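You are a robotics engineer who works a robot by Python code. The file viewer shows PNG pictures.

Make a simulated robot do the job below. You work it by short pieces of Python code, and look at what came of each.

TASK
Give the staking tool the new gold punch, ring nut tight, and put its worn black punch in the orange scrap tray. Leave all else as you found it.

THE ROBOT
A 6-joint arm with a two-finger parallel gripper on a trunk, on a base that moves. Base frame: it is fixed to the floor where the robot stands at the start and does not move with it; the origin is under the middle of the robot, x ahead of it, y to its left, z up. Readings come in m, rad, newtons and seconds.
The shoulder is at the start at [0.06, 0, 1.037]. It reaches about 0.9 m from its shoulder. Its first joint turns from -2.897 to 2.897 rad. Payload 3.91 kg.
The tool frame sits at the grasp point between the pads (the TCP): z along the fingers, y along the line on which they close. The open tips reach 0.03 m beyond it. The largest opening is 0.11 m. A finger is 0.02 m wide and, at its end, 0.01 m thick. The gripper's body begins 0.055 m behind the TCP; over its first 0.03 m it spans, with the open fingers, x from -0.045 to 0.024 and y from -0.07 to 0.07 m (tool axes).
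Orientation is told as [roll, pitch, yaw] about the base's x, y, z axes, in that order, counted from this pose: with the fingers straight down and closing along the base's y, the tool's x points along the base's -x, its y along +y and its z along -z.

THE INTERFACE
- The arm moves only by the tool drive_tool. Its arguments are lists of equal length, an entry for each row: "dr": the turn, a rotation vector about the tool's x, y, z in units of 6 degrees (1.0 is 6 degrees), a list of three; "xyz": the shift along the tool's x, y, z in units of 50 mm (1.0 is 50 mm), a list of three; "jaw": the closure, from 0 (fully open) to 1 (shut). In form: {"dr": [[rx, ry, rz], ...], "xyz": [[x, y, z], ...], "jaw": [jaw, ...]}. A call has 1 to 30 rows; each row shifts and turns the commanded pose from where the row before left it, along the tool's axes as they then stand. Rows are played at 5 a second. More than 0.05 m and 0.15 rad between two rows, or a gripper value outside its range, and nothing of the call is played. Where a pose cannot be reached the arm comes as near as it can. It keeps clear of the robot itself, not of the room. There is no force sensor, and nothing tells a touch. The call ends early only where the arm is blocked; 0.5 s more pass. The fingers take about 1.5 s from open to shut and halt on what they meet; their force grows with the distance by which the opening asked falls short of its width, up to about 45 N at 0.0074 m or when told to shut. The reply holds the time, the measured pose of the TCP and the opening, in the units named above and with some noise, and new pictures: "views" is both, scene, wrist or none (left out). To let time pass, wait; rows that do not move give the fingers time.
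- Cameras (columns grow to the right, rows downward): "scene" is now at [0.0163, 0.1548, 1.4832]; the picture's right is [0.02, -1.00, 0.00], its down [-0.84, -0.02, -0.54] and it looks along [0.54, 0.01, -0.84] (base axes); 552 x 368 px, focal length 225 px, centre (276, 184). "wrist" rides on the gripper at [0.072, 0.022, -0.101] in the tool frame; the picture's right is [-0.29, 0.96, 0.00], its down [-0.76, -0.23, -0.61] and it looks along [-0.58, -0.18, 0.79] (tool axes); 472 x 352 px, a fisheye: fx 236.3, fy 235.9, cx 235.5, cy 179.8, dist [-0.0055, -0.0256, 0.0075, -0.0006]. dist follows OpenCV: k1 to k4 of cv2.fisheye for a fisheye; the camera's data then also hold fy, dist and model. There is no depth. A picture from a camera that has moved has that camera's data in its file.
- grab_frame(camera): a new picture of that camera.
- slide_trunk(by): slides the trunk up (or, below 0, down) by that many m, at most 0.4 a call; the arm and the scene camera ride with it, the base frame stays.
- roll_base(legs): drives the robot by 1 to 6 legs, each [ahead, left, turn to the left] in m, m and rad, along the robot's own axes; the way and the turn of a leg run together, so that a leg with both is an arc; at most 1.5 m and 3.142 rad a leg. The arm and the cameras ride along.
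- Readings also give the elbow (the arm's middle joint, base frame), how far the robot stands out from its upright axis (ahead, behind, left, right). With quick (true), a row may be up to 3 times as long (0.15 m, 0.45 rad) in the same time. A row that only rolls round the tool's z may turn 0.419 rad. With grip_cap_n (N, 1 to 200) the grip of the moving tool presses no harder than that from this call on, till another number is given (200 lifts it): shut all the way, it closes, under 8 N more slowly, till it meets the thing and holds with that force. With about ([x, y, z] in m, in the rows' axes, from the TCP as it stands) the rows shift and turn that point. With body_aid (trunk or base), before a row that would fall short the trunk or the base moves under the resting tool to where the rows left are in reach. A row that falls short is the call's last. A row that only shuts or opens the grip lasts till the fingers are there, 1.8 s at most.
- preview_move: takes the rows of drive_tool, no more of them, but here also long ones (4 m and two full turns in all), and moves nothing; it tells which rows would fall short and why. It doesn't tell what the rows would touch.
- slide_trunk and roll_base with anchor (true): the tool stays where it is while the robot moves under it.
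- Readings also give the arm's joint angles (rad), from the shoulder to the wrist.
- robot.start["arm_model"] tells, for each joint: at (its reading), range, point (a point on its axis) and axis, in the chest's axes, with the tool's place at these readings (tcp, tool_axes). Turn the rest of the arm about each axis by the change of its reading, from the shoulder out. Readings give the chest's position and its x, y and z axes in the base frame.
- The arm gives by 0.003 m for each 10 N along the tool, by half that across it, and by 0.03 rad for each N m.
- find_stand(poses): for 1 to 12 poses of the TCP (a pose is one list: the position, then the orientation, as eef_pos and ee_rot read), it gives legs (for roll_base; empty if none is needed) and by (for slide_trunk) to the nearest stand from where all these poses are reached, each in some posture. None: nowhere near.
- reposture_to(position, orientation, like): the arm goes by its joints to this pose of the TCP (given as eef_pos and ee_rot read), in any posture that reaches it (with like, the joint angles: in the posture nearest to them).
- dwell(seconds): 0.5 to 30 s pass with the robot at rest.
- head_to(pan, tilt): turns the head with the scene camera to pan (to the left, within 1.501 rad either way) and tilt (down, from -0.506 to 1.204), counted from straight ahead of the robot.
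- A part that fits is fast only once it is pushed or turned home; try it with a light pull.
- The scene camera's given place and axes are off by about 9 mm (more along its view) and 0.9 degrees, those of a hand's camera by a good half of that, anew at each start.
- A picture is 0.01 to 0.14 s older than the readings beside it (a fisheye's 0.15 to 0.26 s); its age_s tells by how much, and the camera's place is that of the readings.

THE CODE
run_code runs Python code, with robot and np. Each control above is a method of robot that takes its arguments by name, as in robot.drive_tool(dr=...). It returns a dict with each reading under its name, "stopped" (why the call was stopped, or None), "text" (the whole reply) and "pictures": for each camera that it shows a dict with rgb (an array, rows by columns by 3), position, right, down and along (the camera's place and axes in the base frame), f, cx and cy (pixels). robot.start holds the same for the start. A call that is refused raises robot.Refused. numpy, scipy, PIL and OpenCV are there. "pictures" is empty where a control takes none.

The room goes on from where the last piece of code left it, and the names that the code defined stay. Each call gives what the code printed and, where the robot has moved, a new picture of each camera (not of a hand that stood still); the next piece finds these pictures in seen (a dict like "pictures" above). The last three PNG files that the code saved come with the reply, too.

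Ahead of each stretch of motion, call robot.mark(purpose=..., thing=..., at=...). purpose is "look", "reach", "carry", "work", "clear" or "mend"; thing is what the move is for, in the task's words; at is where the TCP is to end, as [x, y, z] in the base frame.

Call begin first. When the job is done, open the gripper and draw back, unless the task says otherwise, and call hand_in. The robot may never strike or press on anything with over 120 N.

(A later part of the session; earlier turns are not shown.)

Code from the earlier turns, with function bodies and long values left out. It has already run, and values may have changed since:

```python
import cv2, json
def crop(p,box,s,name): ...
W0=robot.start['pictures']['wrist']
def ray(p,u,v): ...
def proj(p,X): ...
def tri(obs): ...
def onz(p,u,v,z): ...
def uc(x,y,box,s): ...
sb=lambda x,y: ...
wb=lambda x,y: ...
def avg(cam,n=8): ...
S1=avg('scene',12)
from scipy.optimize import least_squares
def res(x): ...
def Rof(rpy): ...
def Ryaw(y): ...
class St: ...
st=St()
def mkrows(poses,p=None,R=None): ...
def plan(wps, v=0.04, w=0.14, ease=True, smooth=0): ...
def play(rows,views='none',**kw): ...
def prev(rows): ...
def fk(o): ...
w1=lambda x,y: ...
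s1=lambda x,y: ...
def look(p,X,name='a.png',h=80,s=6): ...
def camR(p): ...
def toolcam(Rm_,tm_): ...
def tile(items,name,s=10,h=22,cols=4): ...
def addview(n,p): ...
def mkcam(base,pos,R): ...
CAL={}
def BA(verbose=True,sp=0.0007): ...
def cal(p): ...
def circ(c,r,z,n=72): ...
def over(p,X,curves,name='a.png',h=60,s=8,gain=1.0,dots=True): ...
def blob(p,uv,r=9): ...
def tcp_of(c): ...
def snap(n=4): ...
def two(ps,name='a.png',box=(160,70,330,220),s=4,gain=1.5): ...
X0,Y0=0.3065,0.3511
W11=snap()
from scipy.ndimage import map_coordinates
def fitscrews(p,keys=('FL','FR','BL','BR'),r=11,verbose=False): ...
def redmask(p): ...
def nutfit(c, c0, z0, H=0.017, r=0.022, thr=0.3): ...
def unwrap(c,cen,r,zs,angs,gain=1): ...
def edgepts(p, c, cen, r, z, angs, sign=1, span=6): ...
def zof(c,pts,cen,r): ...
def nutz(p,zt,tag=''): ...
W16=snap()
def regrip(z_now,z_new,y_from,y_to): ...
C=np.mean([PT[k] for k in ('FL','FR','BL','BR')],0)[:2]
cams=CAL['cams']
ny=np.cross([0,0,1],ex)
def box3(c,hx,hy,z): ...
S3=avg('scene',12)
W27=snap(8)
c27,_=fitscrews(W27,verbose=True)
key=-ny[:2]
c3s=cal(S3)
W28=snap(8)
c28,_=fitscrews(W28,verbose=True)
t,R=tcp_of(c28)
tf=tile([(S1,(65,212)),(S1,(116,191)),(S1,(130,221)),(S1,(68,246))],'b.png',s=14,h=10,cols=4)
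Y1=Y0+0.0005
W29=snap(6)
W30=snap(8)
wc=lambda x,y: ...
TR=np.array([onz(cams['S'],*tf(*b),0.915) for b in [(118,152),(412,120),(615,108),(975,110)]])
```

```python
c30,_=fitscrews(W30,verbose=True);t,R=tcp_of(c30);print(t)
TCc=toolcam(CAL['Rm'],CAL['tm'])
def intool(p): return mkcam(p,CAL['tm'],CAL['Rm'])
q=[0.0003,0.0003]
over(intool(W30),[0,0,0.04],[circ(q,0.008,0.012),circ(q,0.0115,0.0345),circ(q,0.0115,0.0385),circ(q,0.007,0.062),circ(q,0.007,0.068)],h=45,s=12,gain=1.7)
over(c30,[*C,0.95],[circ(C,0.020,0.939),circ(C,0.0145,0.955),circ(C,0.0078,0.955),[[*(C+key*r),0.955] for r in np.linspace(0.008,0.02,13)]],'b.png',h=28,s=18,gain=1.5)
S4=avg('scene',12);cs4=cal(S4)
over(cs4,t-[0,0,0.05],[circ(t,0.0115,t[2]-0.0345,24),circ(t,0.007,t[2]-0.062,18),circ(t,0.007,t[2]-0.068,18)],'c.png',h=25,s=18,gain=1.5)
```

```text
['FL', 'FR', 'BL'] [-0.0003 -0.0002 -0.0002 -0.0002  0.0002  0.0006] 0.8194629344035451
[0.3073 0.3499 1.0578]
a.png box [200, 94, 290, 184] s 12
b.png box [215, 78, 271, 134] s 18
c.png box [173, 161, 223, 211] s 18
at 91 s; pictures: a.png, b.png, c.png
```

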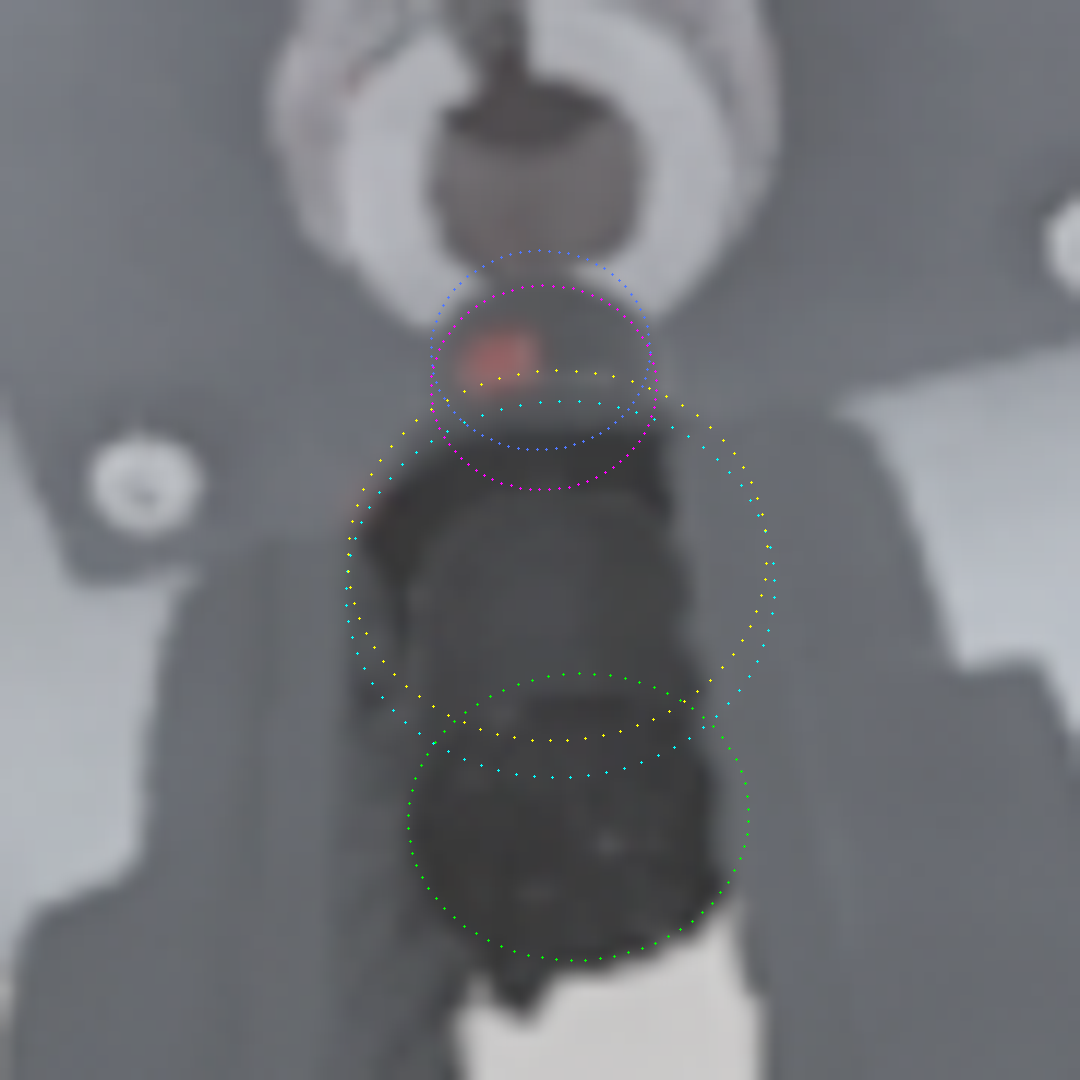

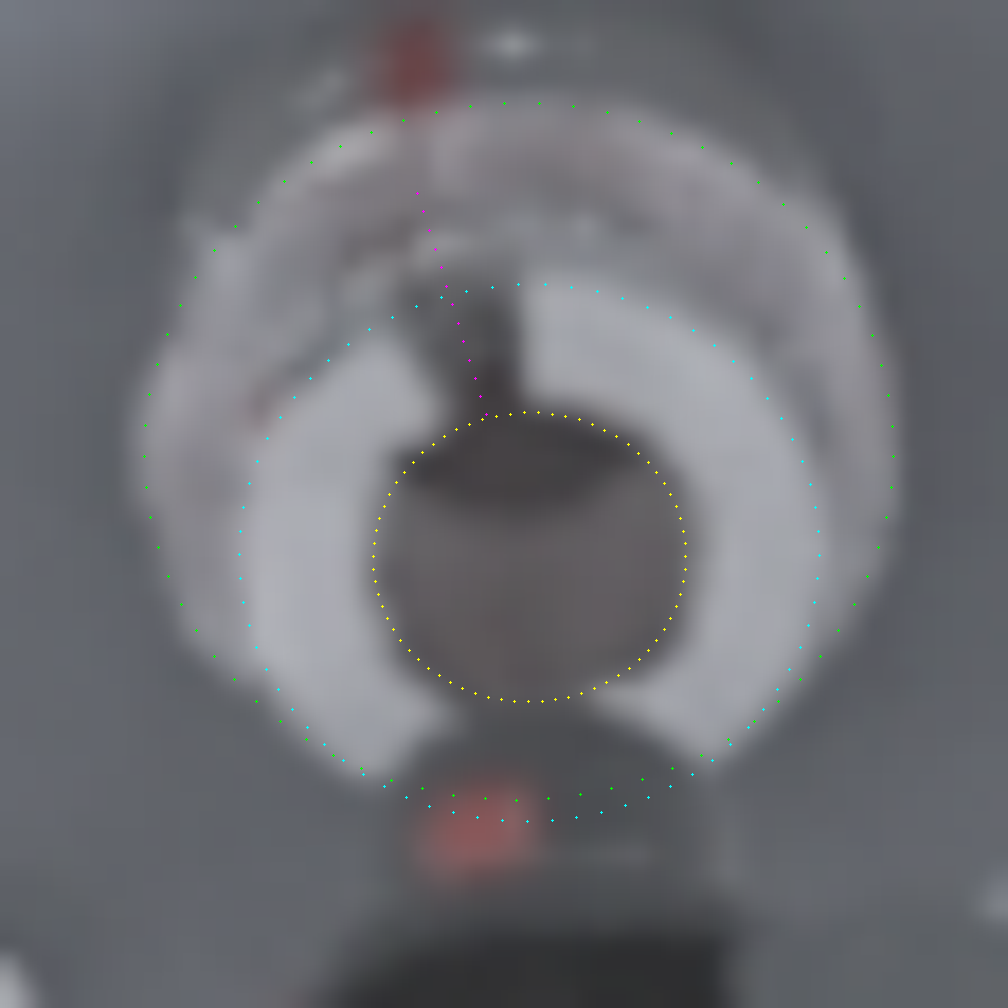

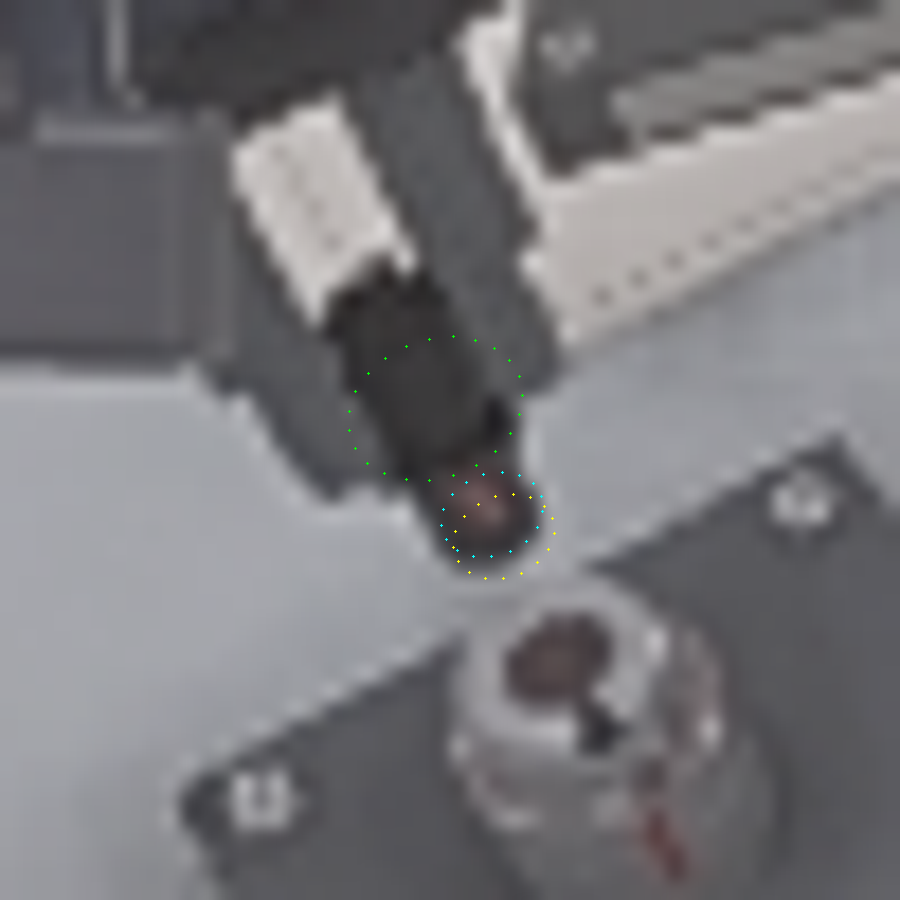

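```python
TP=np.array([0.2665,0.6555])
robot.mark(purpose='carry',thing='worn black punch',at=[*TP,0.947])
rows=plan([(0.285,0.52,1.055,0.8,1),(*TP,1.035,0.95,1),(*TP,0.958,0.95,1)],smooth=2,v=0.04)
rows=np.vstack([rows,[[*TP,0.949,0.95,1],[*TP,0.9435,0.95,1]]]);prev(rows)
o=play(rows)
W31=snap(6)
two([W31],'a.png',box=(140,20,350,220),s=5,gain=1.5)
```

```text
would fall short: row 9 (row 9: joint 3 at its end (1 is at the shoulder); short by 0.007 m and 0.0 rad; another posture of the arm reaches the last pose; with body_aid the robot looks for a place from which the rows are in reach)
t 93.6 cmd [0.2665 0.6555 0.9435] 0.95 meas [0.2688, 0.6429, 1.0173] [0.001, 0.0, 0.95] open 0.0146 j7 0.309 stopped None
tcp(cam) [0.2691 0.6431 1.0189] [0.0019 0.0002 0.9501]
at 94 s; pictures: scene, wrist, a.png
```

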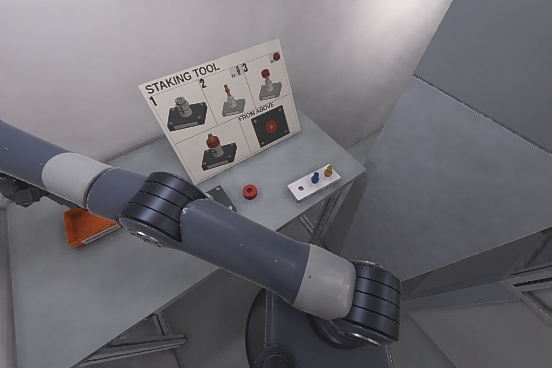

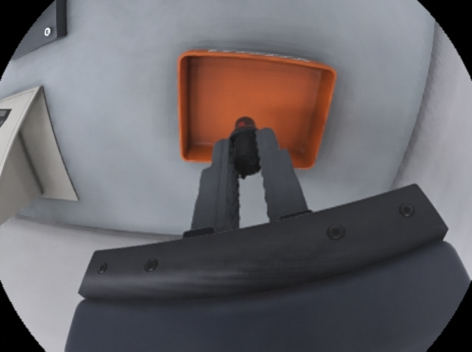

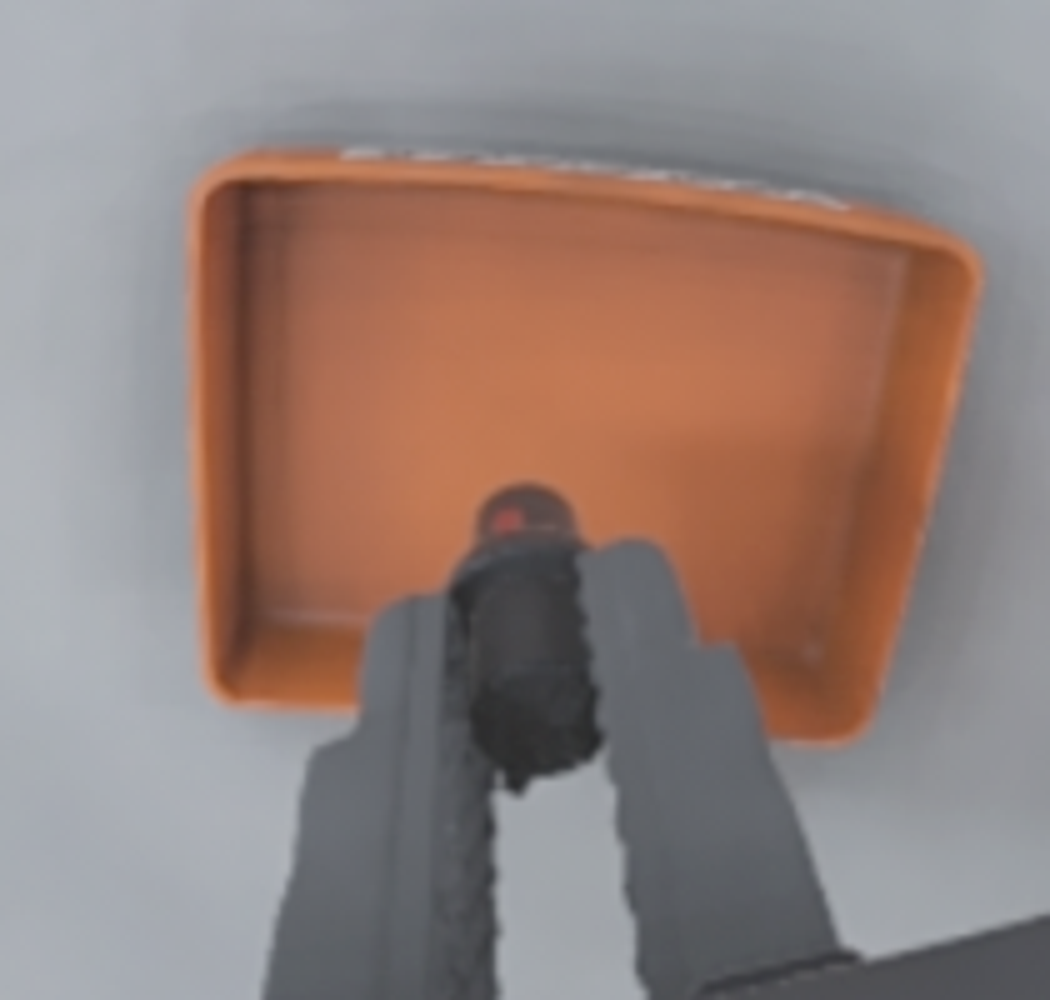

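```python
print(o['text']);print(rows[7:10])
st.p=np.array([0.2685,0.6432,1.016])
c31=cal(W31);w31=lambda x,y:uc(x,y,(140,20),5)
T4=np.array([onz(c31,*w31(*b),0.916) for b in [(197,172),(985,250),(862,745),(212,703)]]);print(T4,T4.mean(0))
print(tri([(c27,*wc(612,605)),(c31,*w31(811,655))]))
rows=np.array([[0.2675,0.643,z,0.95,1] for z in (1.0,0.975,0.956,0.9465,0.9425)]);prev(rows)
```

```text
time_s: 93.6
eef_pos: [0.2688, 0.6429, 1.0173]
ee_rot: [0.001, 0.0, 0.95]
opening: 0.0146
joint angles: [-1.258, 1.281, 0.0, 0.038, 0.002, 1.82, 0.309]
elbow: [0.1651, 0.3249, 1.1703]
out of reach, approached as far as the arm can: row 9 (row 9: joint 3 at its end (1 is at the shoulder); short by 0.005 m and 0.0 rad)
joints allow a turn about the tool's z of: [2.618, -3.316]
trunk travel left (down, up): [-0.477, 0.113]
robot x, y, heading: [0.001, -0.0045, -0.0]
stands out: [0.327, 0.296, 0.695, 0.296]
chest position: [0.0003, 0.0022, 1.037]
chest axes: [[1.0, 0.0, -0.0002], [0.0, 1.0, -0.0021], [0.0002, 0.0021, 1.0]]
head pan, tilt: [0.019, 1.005]
[[0.2707 0.6246 1.0358 0.9158 1.    ]
 [0.2671 0.6509 1.0125 0.9449 1.    ]
 [0.2665 0.6555 0.9765 0.95   1.    ]]
[[0.261  0.5686 0.916 ]
 [0.1846 0.6833 0.916 ]
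 [0.2747 0.743  0.916 ]
 [0.3505 0.6279 0.916 ]] [0.2677 0.6557 0.916 ]
(array([0.2722, 0.7342, 0.8883]), [0.0012, 0.0012])
every row is in reach
at 94 s; pictures: scene, wrist
```

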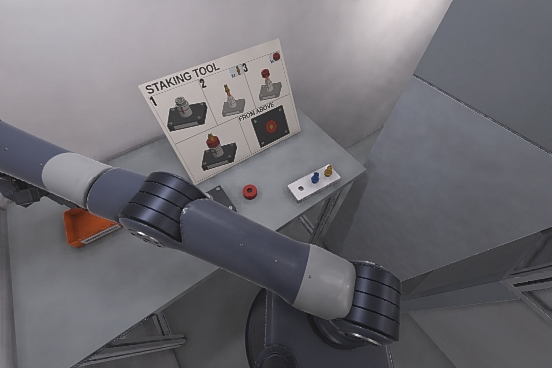

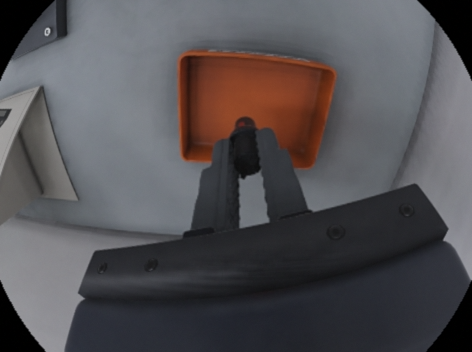

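```python
st.yaw=0.945;st.R=Ryaw(0.945)
robot.mark(purpose='carry',thing='worn black punch',at=[0.2675,0.643,0.947])
o=play(np.array([[0.2675,0.643,z,0.945,1] for z in (1.0,0.975,0.956,0.9465)]))
W32=snap(6)
two([W32],'a.png',box=(140,20,350,220),s=5,gain=1.5)
```

```text
t 94.6 cmd [0.2675 0.643  0.9465] 0.945 meas [0.2653, 0.6449, 0.9493] [0.0, -0.003, 0.948] open 0.0146 j7 0.314 stopped None
tcp(cam) [0.2644 0.6441 0.9481] [ 0.0023 -0.0026  0.9473]
at 95 s; pictures: scene, wrist, a.png
```

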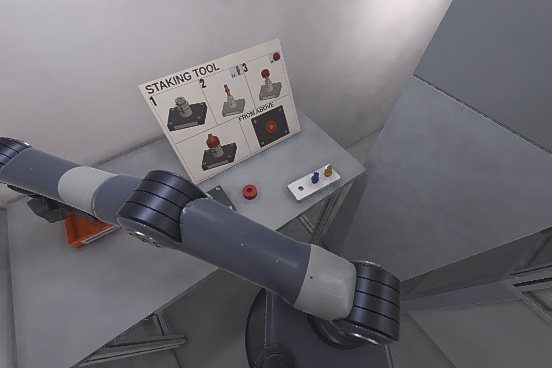

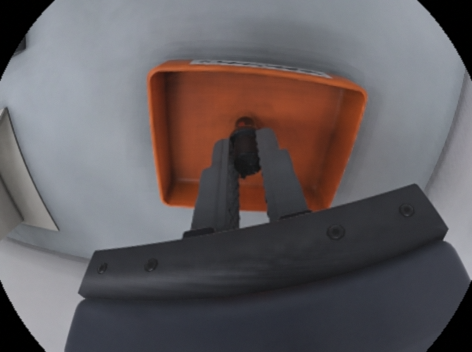

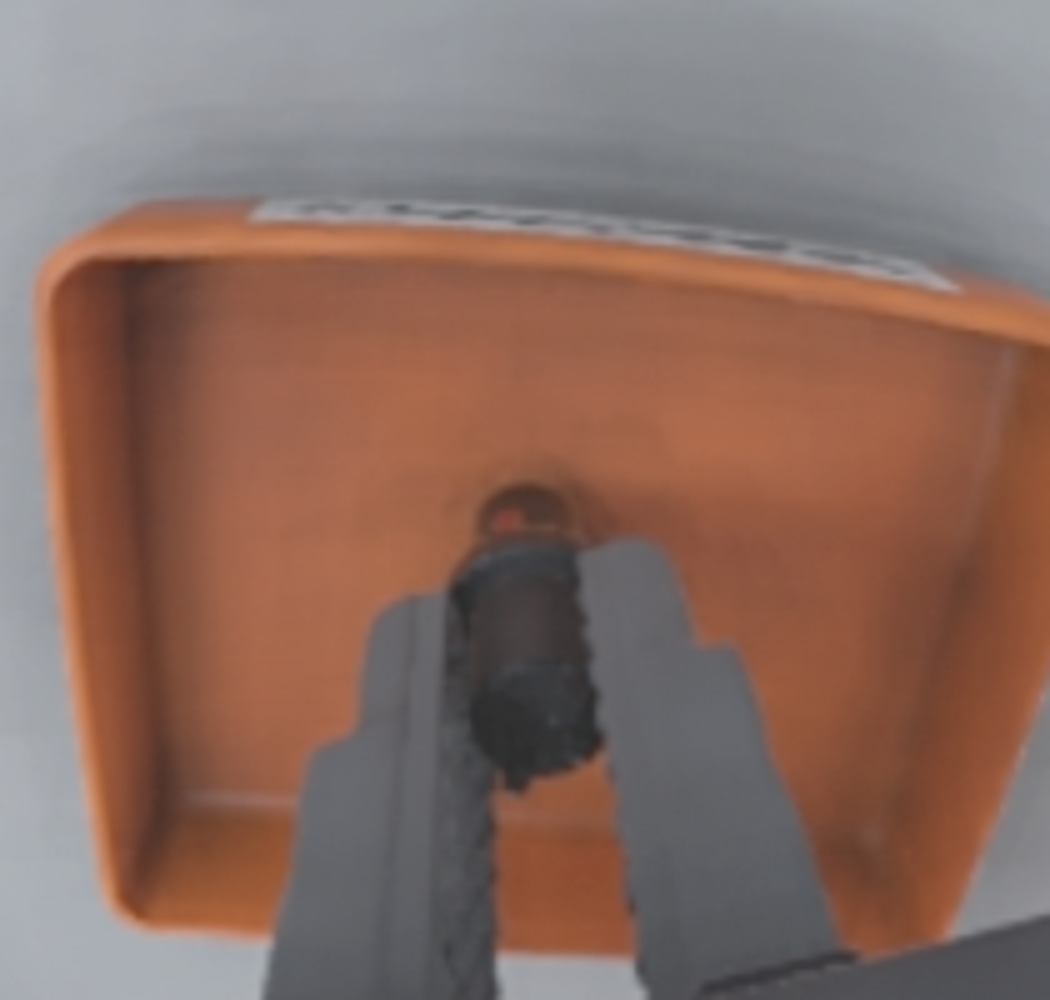

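```python
o=play(np.array([[0.2675,0.643,0.9435,0.945,1],[0.2675,0.643,0.9435,0.945,0.62]]))
robot.mark(purpose='clear',thing='worn black punch',at=[0.272,0.625,1.0])
o=play(np.array([[0.2675,0.643,0.957,0.945,0.62],[0.2675,0.642,0.98,0.945,0.62],[0.271,0.628,1.003,0.945,0.62]]))
W33=snap(6)
S5=avg('scene',16)
G=np.array([0.425,0.0,0.925])
def gam(p,g=1.5):
    q=dict(p);q['rgb']=np.clip(255*(p['rgb']/255.)**(1/g),0,255).astype(np.uint8);return q
its=[(gam(p,1.3),proj(cal(p),G)[0]) for p in (W0,S5,W11,W16,W30)]
print([i[1] for i in its],[i[0]['position'] for i in its])
tf=tile(its,'a.png',s=14,h=16,cols=3)
```

```text
t 95.5 cmd [0.2675 0.643  0.9435] 0.945 meas [0.2642, 0.6461, 0.9446] [0.002, 0.0, 0.948] open 0.0415 j7 0.314 stopped None
t 96.6 cmd [0.271 0.628 1.003] 0.945 meas [0.2663, 0.6299, 1.0041] [0.005, 0.0, 0.949] open 0.0415 j7 0.304 stopped None
tcp(cam) [0.268  0.6314 1.0041] [ 0.004  -0.0004  0.9471]
[array([318.4004, 112.6512]), array([328.1789, 170.4852]), array([ 58.434 , 258.9463]), array([ 42.6481, 248.0101]), array([  5.2523, 123.4907])] [array([ 0.2711, -0.0799,  1.2598]), array([0.0165, 0.1573, 1.4829]), array([0.2367, 0.3734, 1.0834]), array([0.2329, 0.3657, 1.0799]), array([0.237 , 0.3246, 1.1591])]
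at 97 s; pictures: scene, wrist, a.png
```

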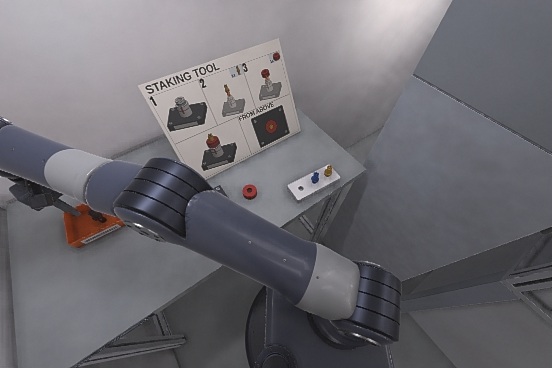

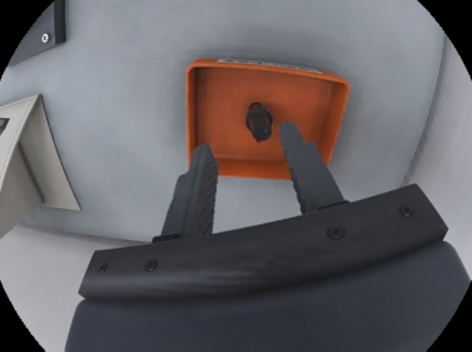

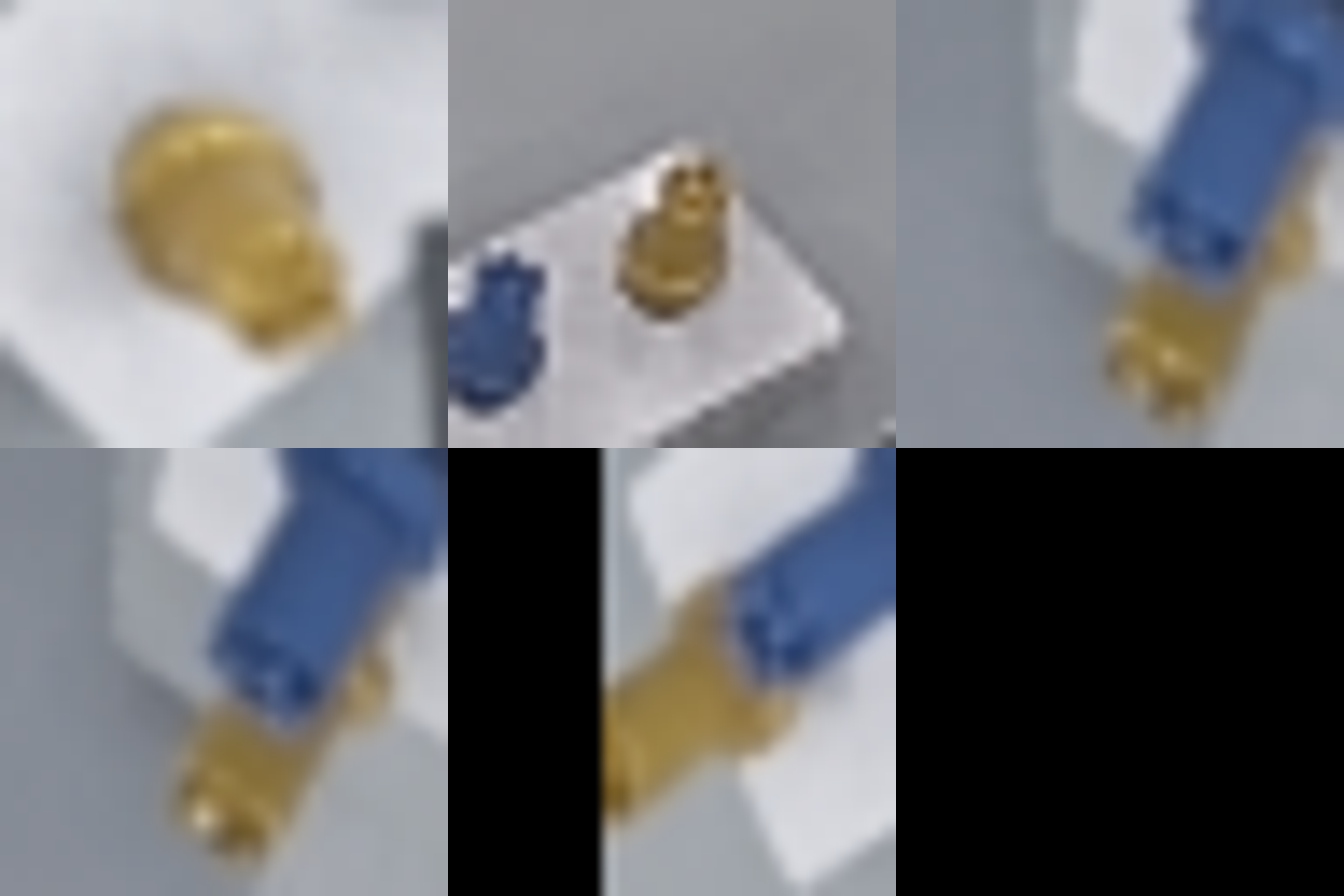

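```python
def red(p):
    f=p['rgb'].astype(float);m=(f[...,0]-f[...,1])*4+100;q=dict(p);q['rgb']=np.clip(np.repeat(m[...,None],3,2),0,255).astype(np.uint8);return q
B=np.array([0.401,0.043,0.92])
its=[(f(p),proj(cal(p),X)[0]) for f in (lambda p:gam(p,1.3),red) for p,X in [(W0,G),(S5,G),(W0,B),(S5,B)]]
tf=tile(its,'a.png',s=14,h=12,cols=4)
tf=tile([(gam(p,1.3),proj(cal(p),B)[0]) for p in (W11,W16,W27,W30)],'b.png',s=9,h=20,cols=4)
```

```text
at 97 s; pictures: a.png, b.png
```

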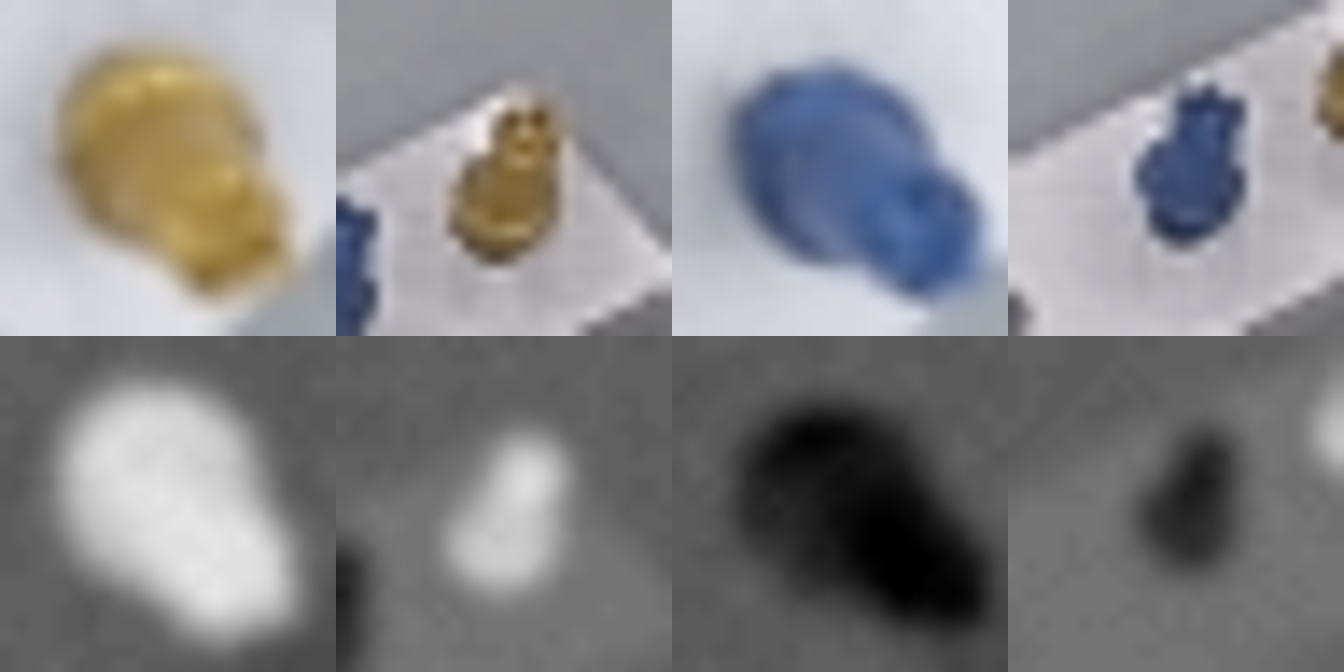

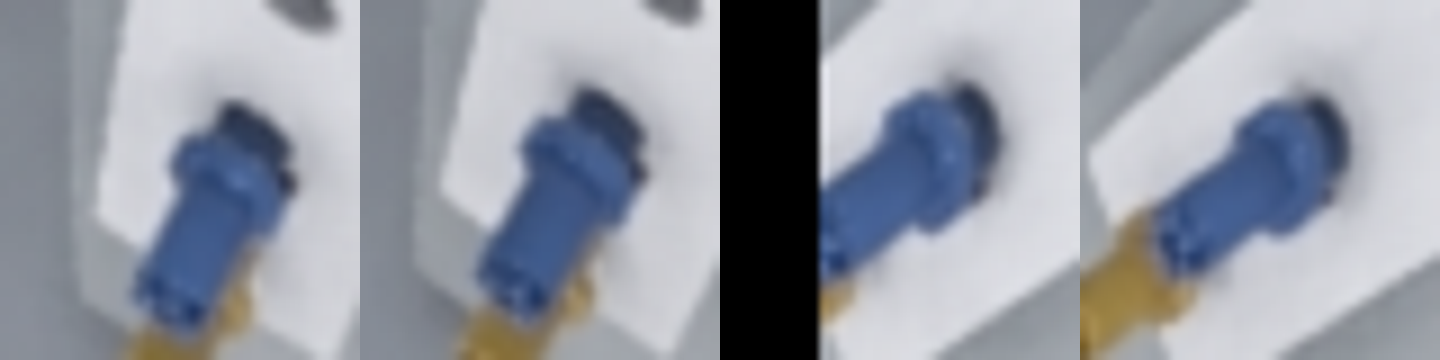

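```python
robot.mark(purpose='reach',thing='new gold punch',at=[0.427,0.0,0.955])
rows=plan([(0.30,0.52,1.06,0.4,0.62),(0.36,0.25,1.07,-0.9,0.62),(0.42,0.03,1.05,-2.15,0.65),(0.425,0.012,1.01,-2.35,0.68)],smooth=2,v=0.045,w=0.145);print(len(rows));prev(rows)
```

```text
24
every row is in reach
at 97 s; pictures: scene, wrist
```

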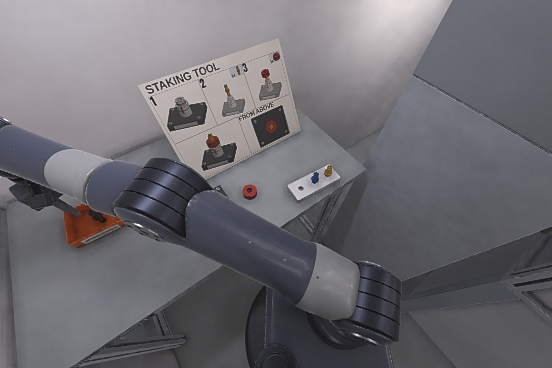

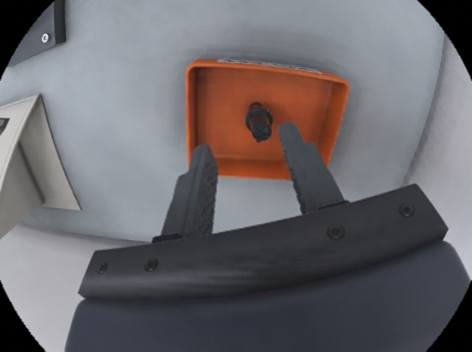

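```python
o=play(rows)
W34=snap(10);c34=cal(W34)
w34=over(c34,[0.415,0.02,0.91],[],h=75,s=8,gain=1.2)
over(c34,G,[],'b.png',h=28,s=18,gain=1.2)
```

```text
t 102.4 cmd [0.425 0.012 1.01 ] -2.35 meas [0.4241, 0.0153, 1.0111] [0.001, 0.001, -2.349] open 0.0357 j7 2.389 stopped None
tcp(cam) [0.4244 0.0158 1.0128] [ 0.001   0.0025 -2.3509]
a.png box [158, 39, 308, 189] s 8
b.png box [231, 94, 287, 150] s 18
at 102 s; pictures: scene, wrist, a.png, b.png
```

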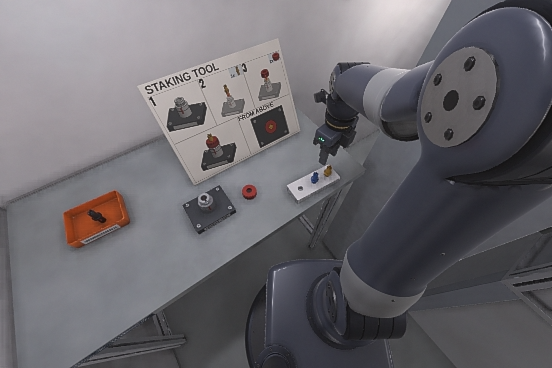

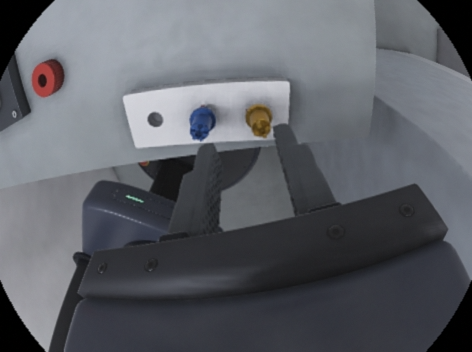

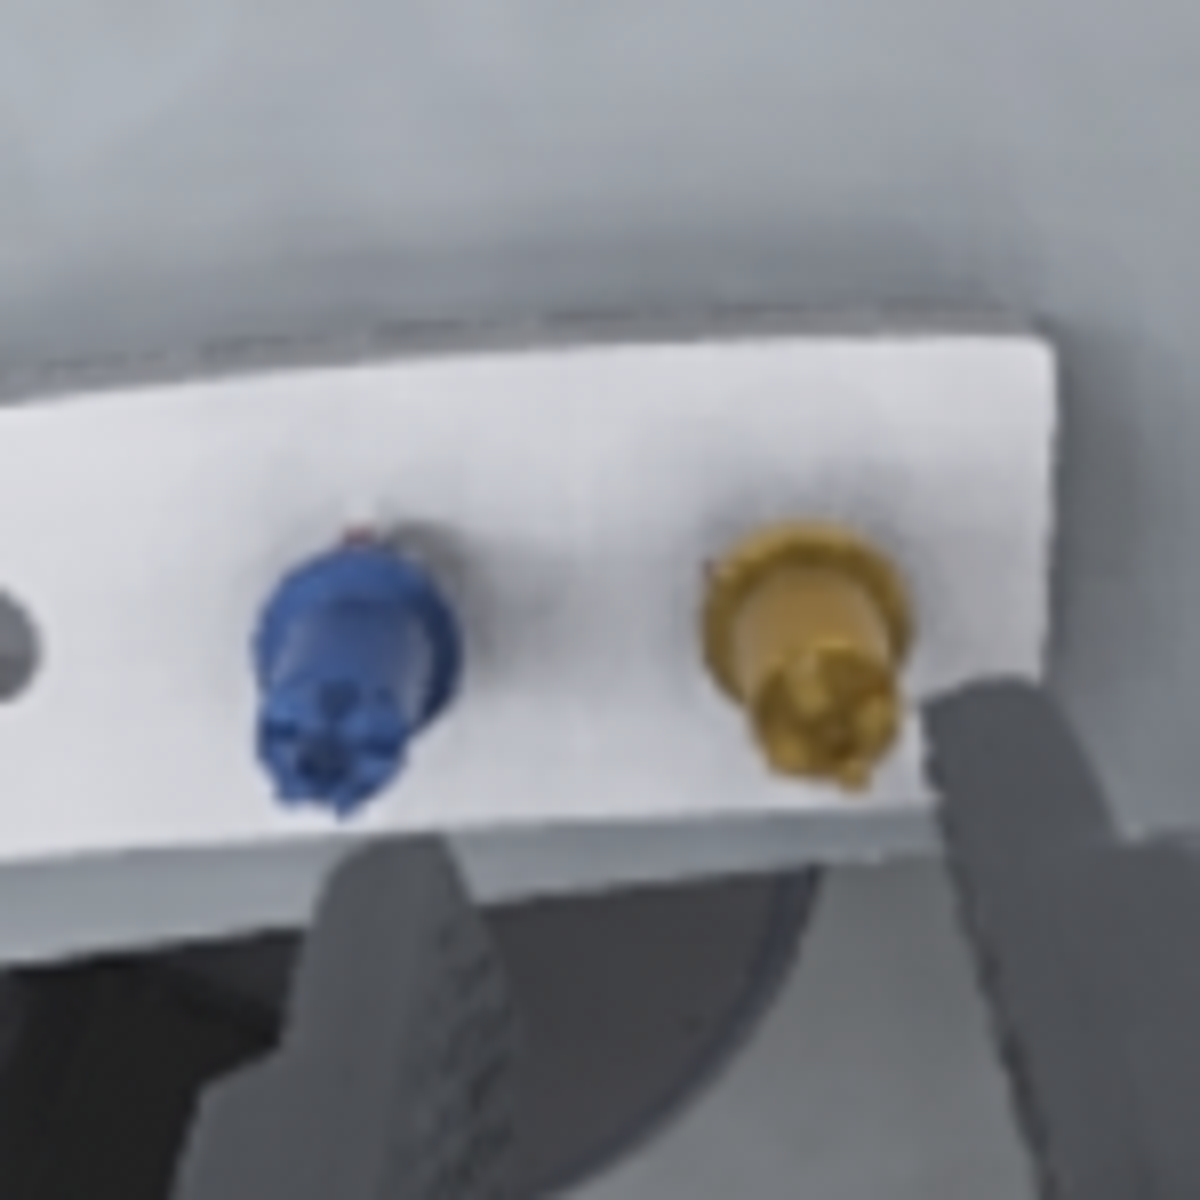

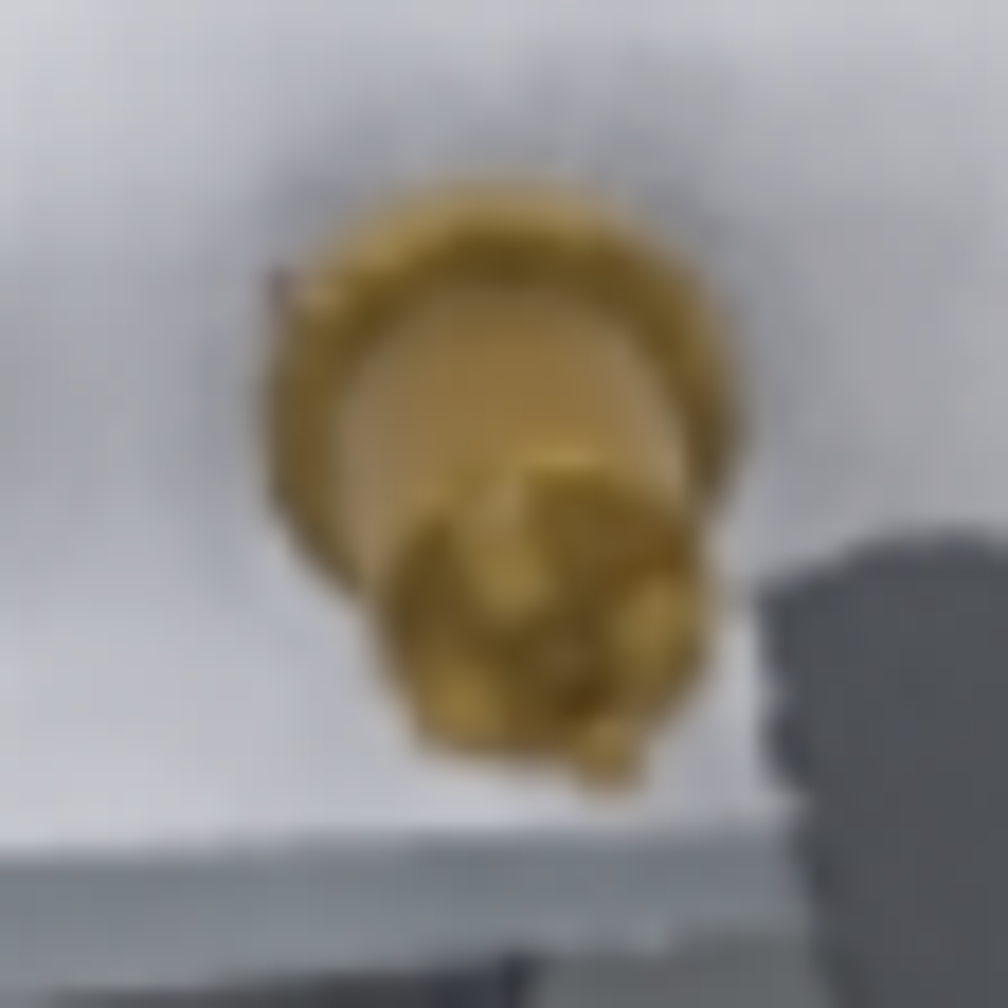

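```python
g34=lambda x,y:uc(x,y,(231,94),18)
tf=tile([(W34,(123,97)),(W34,(135,148)),(W34,(289,81)),(W34,(155,119))],'c.png',s=14,h=11,cols=4)
c0=cams['W0']
print('hole',tri([(c0,*wb(341,283)),(c34,155,119.3),(cams['S'],*sb(912,268))]))
def goldmask(p):
    f=p['rgb'].astype(float);return (f[...,0]-f[...,2])
print('top',tri([(c0,*wb(203,472)),(c34,*g34(545,612))]))
print('collar',tri([(c0,*wb(181,446)),(c34,*g34(503,425))]))
Gc=np.array([0.4255,0.0])
over(c34,G,[circ(Gc,0.0115,0.9155),circ(Gc,0.0115,0.9115),circ(Gc,0.008,0.938)],'a.png',h=28,s=18,gain=1.2)
over(c0,G,[circ(Gc,0.0115,0.9155,36),circ(Gc,0.0115,0.9115,36),circ(Gc,0.008,0.938,24)],'b.png',h=16,s=28,gain=1.2)
```

```text
hole (array([0.3741, 0.0853, 0.9031]), [0.0006, 0.0008, 0.0002])
top (array([0.4268, 0.0013, 0.9413]), [0.0006, 0.0006])
collar (array([0.4259, 0.0005, 0.9158]), [0.0004, 0.0004])
a.png box [231, 94, 287, 150] s 18
b.png box [302, 96, 334, 128] s 28
at 102 s; pictures: c.png, a.png, b.png
```

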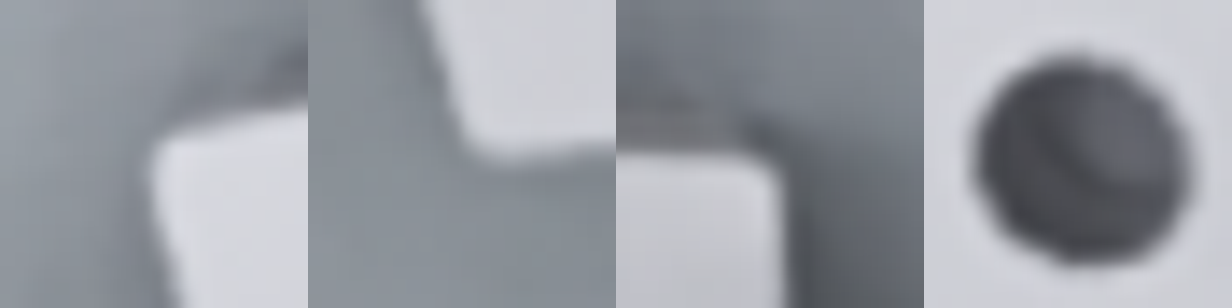

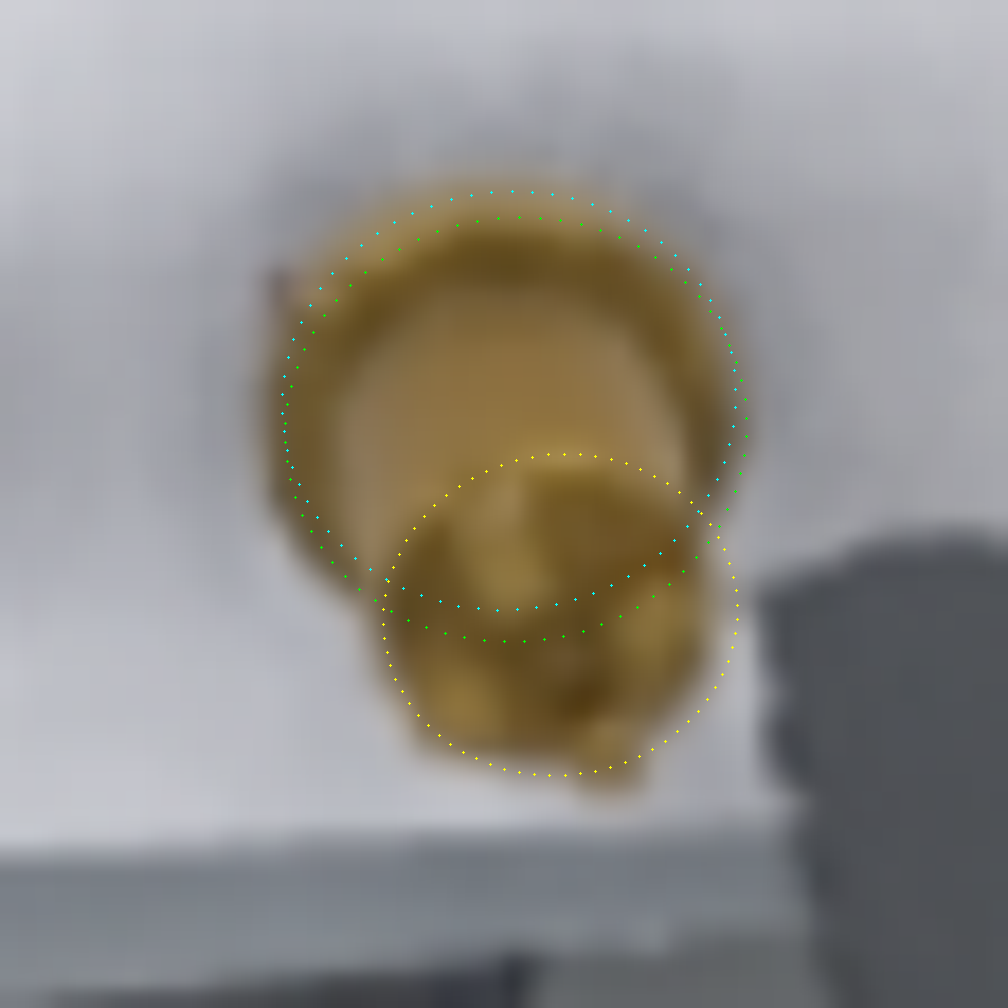

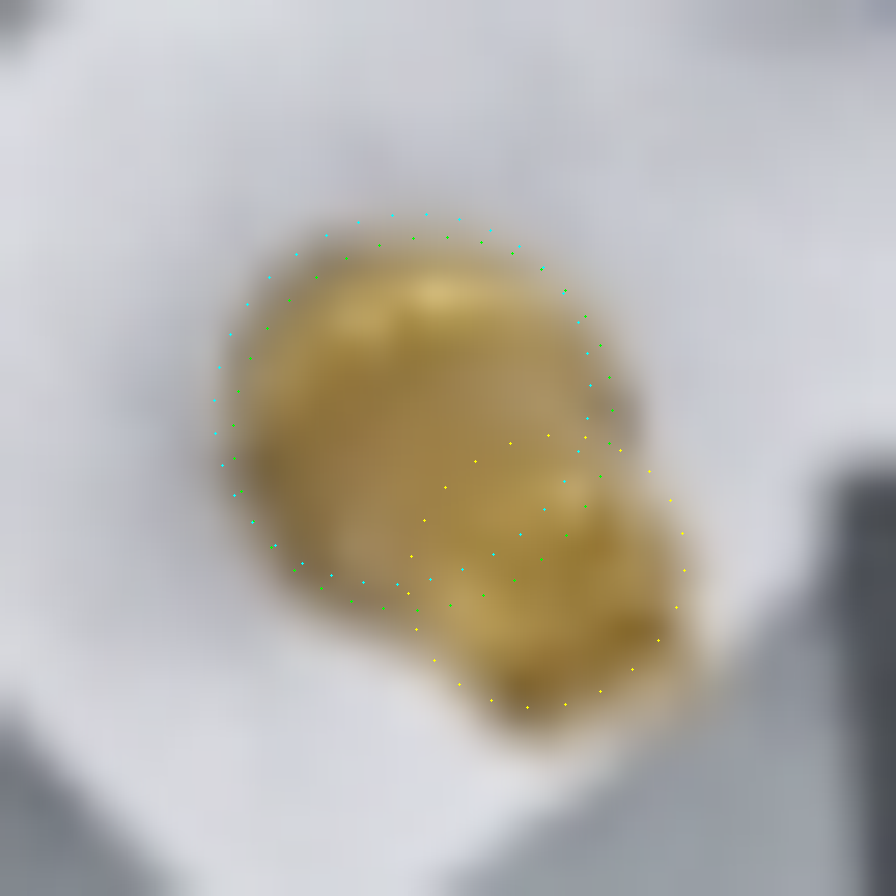

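```python
Gc=np.array([0.4254,0.0009])
for z in (0.903,0.906,0.909,0.912):
    K=onz(c34,*g34(283,290),z);d=K[:2]-Gc;print(z,np.linalg.norm(d),np.degrees(np.arctan2(d[1],d[0])))
for xy in [(485,540),(655,620),(605,765),(455,700)]:
    K=onz(c34,*g34(*xy),0.943);d=K[:2]-Gc;print(np.linalg.norm(d),np.degrees(np.arctan2(d[1],d[0])))
Bc=onz(c34,*w34(358,655),0.9165);print(Bc,np.linalg.norm(Bc[:2]-Gc))
# black punch's key in the tool frame
for z in (0.040,0.043,0.046,0.049):
    K=onz(intool(W30),*uc(500,358,(200,94),12),z);print(z,K)
```

```text
0.903 0.010663822057194069 104.20246636064344
0.906 0.011112504029415314 98.99470882517564
0.909 0.01164549985305876 94.22701155295638
0.912 0.012251810639205878 89.90355357665581
0.006405317132478723 58.94750848297457
0.004764503085708099 -38.8536621395692
0.00594101510939795 -125.43097335127946
0.004780493806029372 146.22207273986143
[0.3993 0.0437 0.9165] 0.05011717911618595
0.04 [0.0123 0.0005 0.04  ]
0.043 [0.011  0.0002 0.043 ]
0.046 [ 0.0098 -0.0001  0.046 ]
0.049 [ 0.0085 -0.0004  0.049 ]
at 102 s; pictures: none, as the robot has not moved
```

```python
robot.mark(purpose='reach',thing='new gold punch',at=[*Gc,0.95])
o=play(plan([(0.4256,0.0,0.99,-1.6,0.7),(0.4256,-0.0005,0.974,-1.38,0.72)],smooth=1))
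W35=snap(10);c35=cal(W35)
g35=over(c35,G,[circ(Gc,0.0115,0.9165),circ(Gc,0.0115,0.9125),circ(Gc,0.008,0.939),[[Gc[0]+r*np.cos(1.76),Gc[1]+r*np.sin(1.76),0.907] for r in np.linspace(0.008,0.02,7)]],'a.png',h=36,s=15,gain=1.2)
```

```text
t 105.2 cmd [ 0.4256 -0.0005  0.974 ] -1.38 meas [0.4239, 0.0006, 0.9742] [-0.003, 0.002, -1.378] open 0.0306 j7 1.379 stopped None
tcp(cam) [0.4263 0.0019 0.9736] [ 0.0001  0.0044 -1.3804]
a.png box [207, 101, 279, 173] s 15
at 105 s; pictures: scene, wrist, a.png
```

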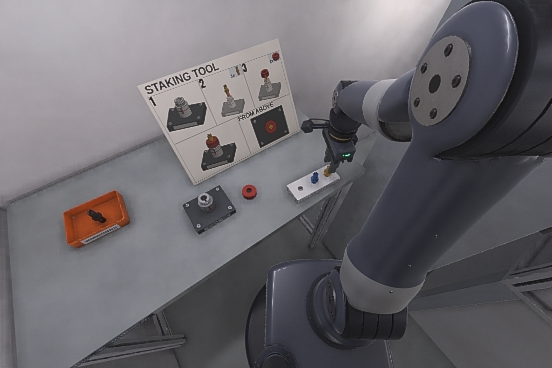

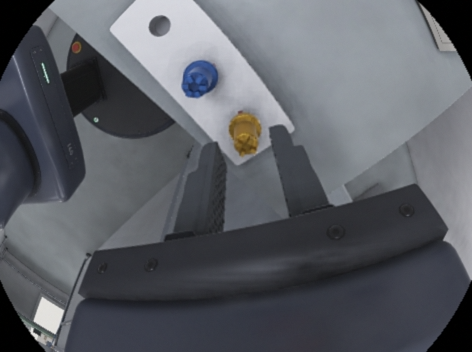

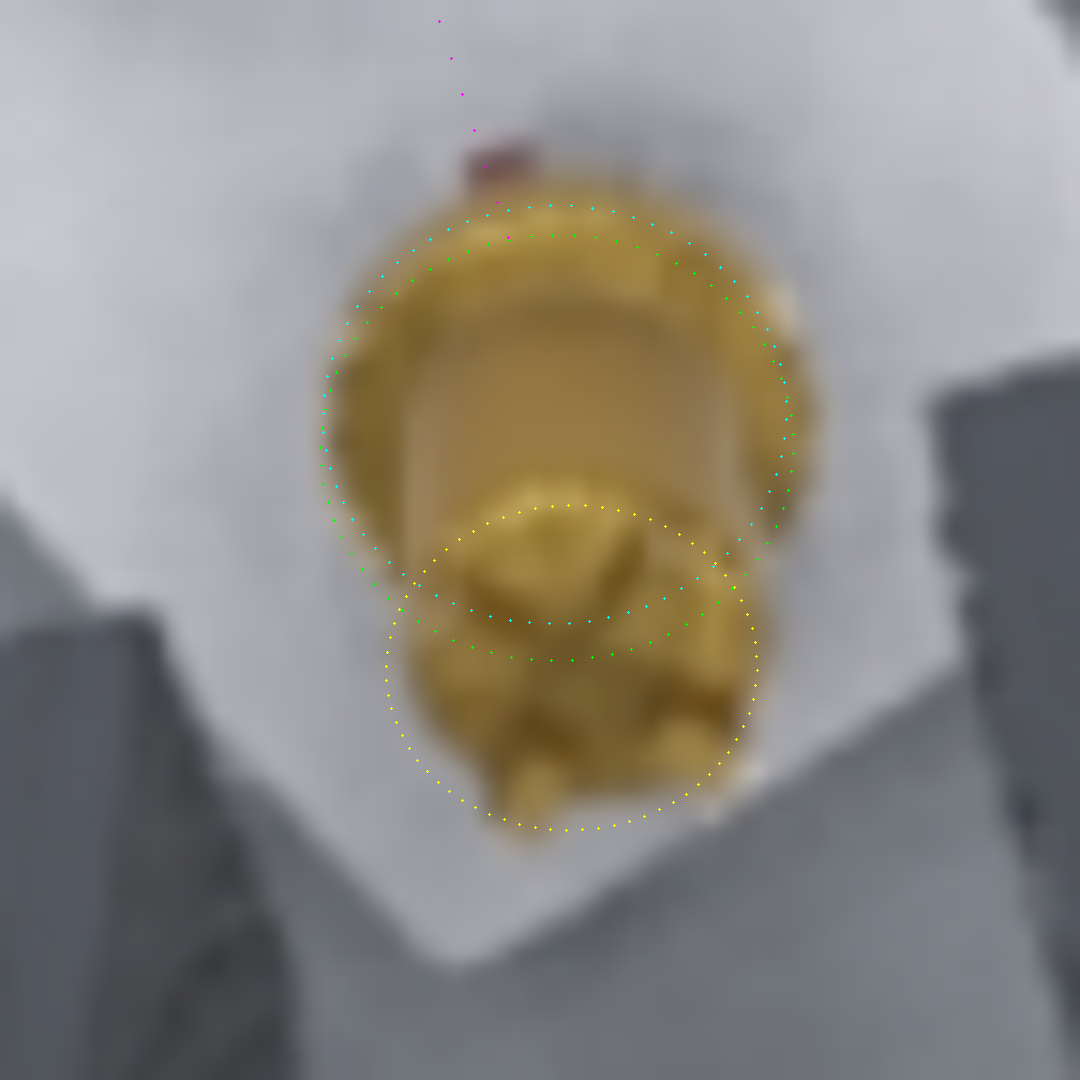

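```python
def silh(p,uv0,rmin=4,rmax=30,angs=None,mfun=None):
    f=p['rgb'].astype(float);m=(f[...,0]-f[...,2]) if mfun is None else mfun(f);pts=[]
    lum=f[...,2]
    for a in (np.linspace(0,2*np.pi,60,endpoint=False) if angs is None else angs):
        rr=np.arange(rmin,rmax,.1);xy=[uv0[1]+rr*np.sin(a),uv0[0]+rr*np.cos(a)]
        v=map_coordinates(m,xy,order=1);i=np.where(v>25)[0]
        if not len(i): continue
        l=map_coordinates(lum,xy,order=3);g=cv2.GaussianBlur(np.gradient(l)[None],(0,0),4)[0]
        lo=max(i[-1]-25,0);j=lo+np.argmax(g[lo:i[-1]+15]);pts.append(uv0+rr[j]*np.array([np.cos(a),np.sin(a)]))
    return np.array(pts)
from scipy.spatial import ConvexHull
def sd_hull(H,pts):
    h=ConvexHull(H);return (pts@h.equations[:,:2].T+h.equations[:,2]).max(1)
def punch_sd(c,x,pts):
    # x: collar-top centre (3), lean(2), radii
    ax=np.array([x[3],x[4],1.]);P=lambda r,h:circ(x[:2]+ax[:2]*h,r,x[2]+h,40)
    a=sd_hull(proj(c,np.vstack([P(x[5],0),P(x[5],-0.004)])),pts)
    b=sd_hull(proj(c,np.vstack([P(x[6],0),P(x[6],0.021)])),pts)
    return np.minimum(a,b)
data=[]
for c in (c0,c34,c35):
    uv=proj(c,[*Gc,0.925])[0];data.append((c,silh(c,uv,rmax=32 if c is not c0 else 16)))
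s=least_squares(lambda x:np.concatenate([punch_sd(c,x,p) for c,p in data]+[x[3:5]/0.05]),[*Gc,0.916,0,0,0.0118,0.0078],x_scale=[.001]*3+[.02]*2+[.001]*2,loss='cauchy',f_scale=0.4)
print(s.x,s.cost)
s2=least_squares(lambda x:np.concatenate([punch_sd(c,x,p) for c,p in data[1:]]+[x[3:5]/0.05]),s.x,x_scale=[.001]*3+[.02]*2+[.001]*2,loss='cauchy',f_scale=0.4)
print(s2.x,s2.cost)
x=s.x;t,R=tcp_of(c35);print(t,R.T@(x[:3]-t))
g35=over(c35,G,[circ(x,x[5],x[2]),circ(x,x[5],x[2]-.004),circ(x[:2]+x[3:5]*.021,x[6],x[2]+.021),[[x[0]+r*np.cos(1.76),x[1]+r*np.sin(1.76),x[2]-0.0095] for r in np.linspace(0.008,0.02,7)]],'a.png',h=36,s=15,gain=1.2)
```

```text
[ 0.426   0.001   0.9163  0.0059 -0.0028  0.0118  0.0081] 16.15339533888851
[ 0.4261  0.0017  0.9179  0.0011 -0.0024  0.0117  0.0079] 10.105100585227852
[0.4263 0.0019 0.9736] [-0.001  -0.0006  0.0573]
a.png box [207, 101, 279, 173] s 15
at 105 s; pictures: a.png
```

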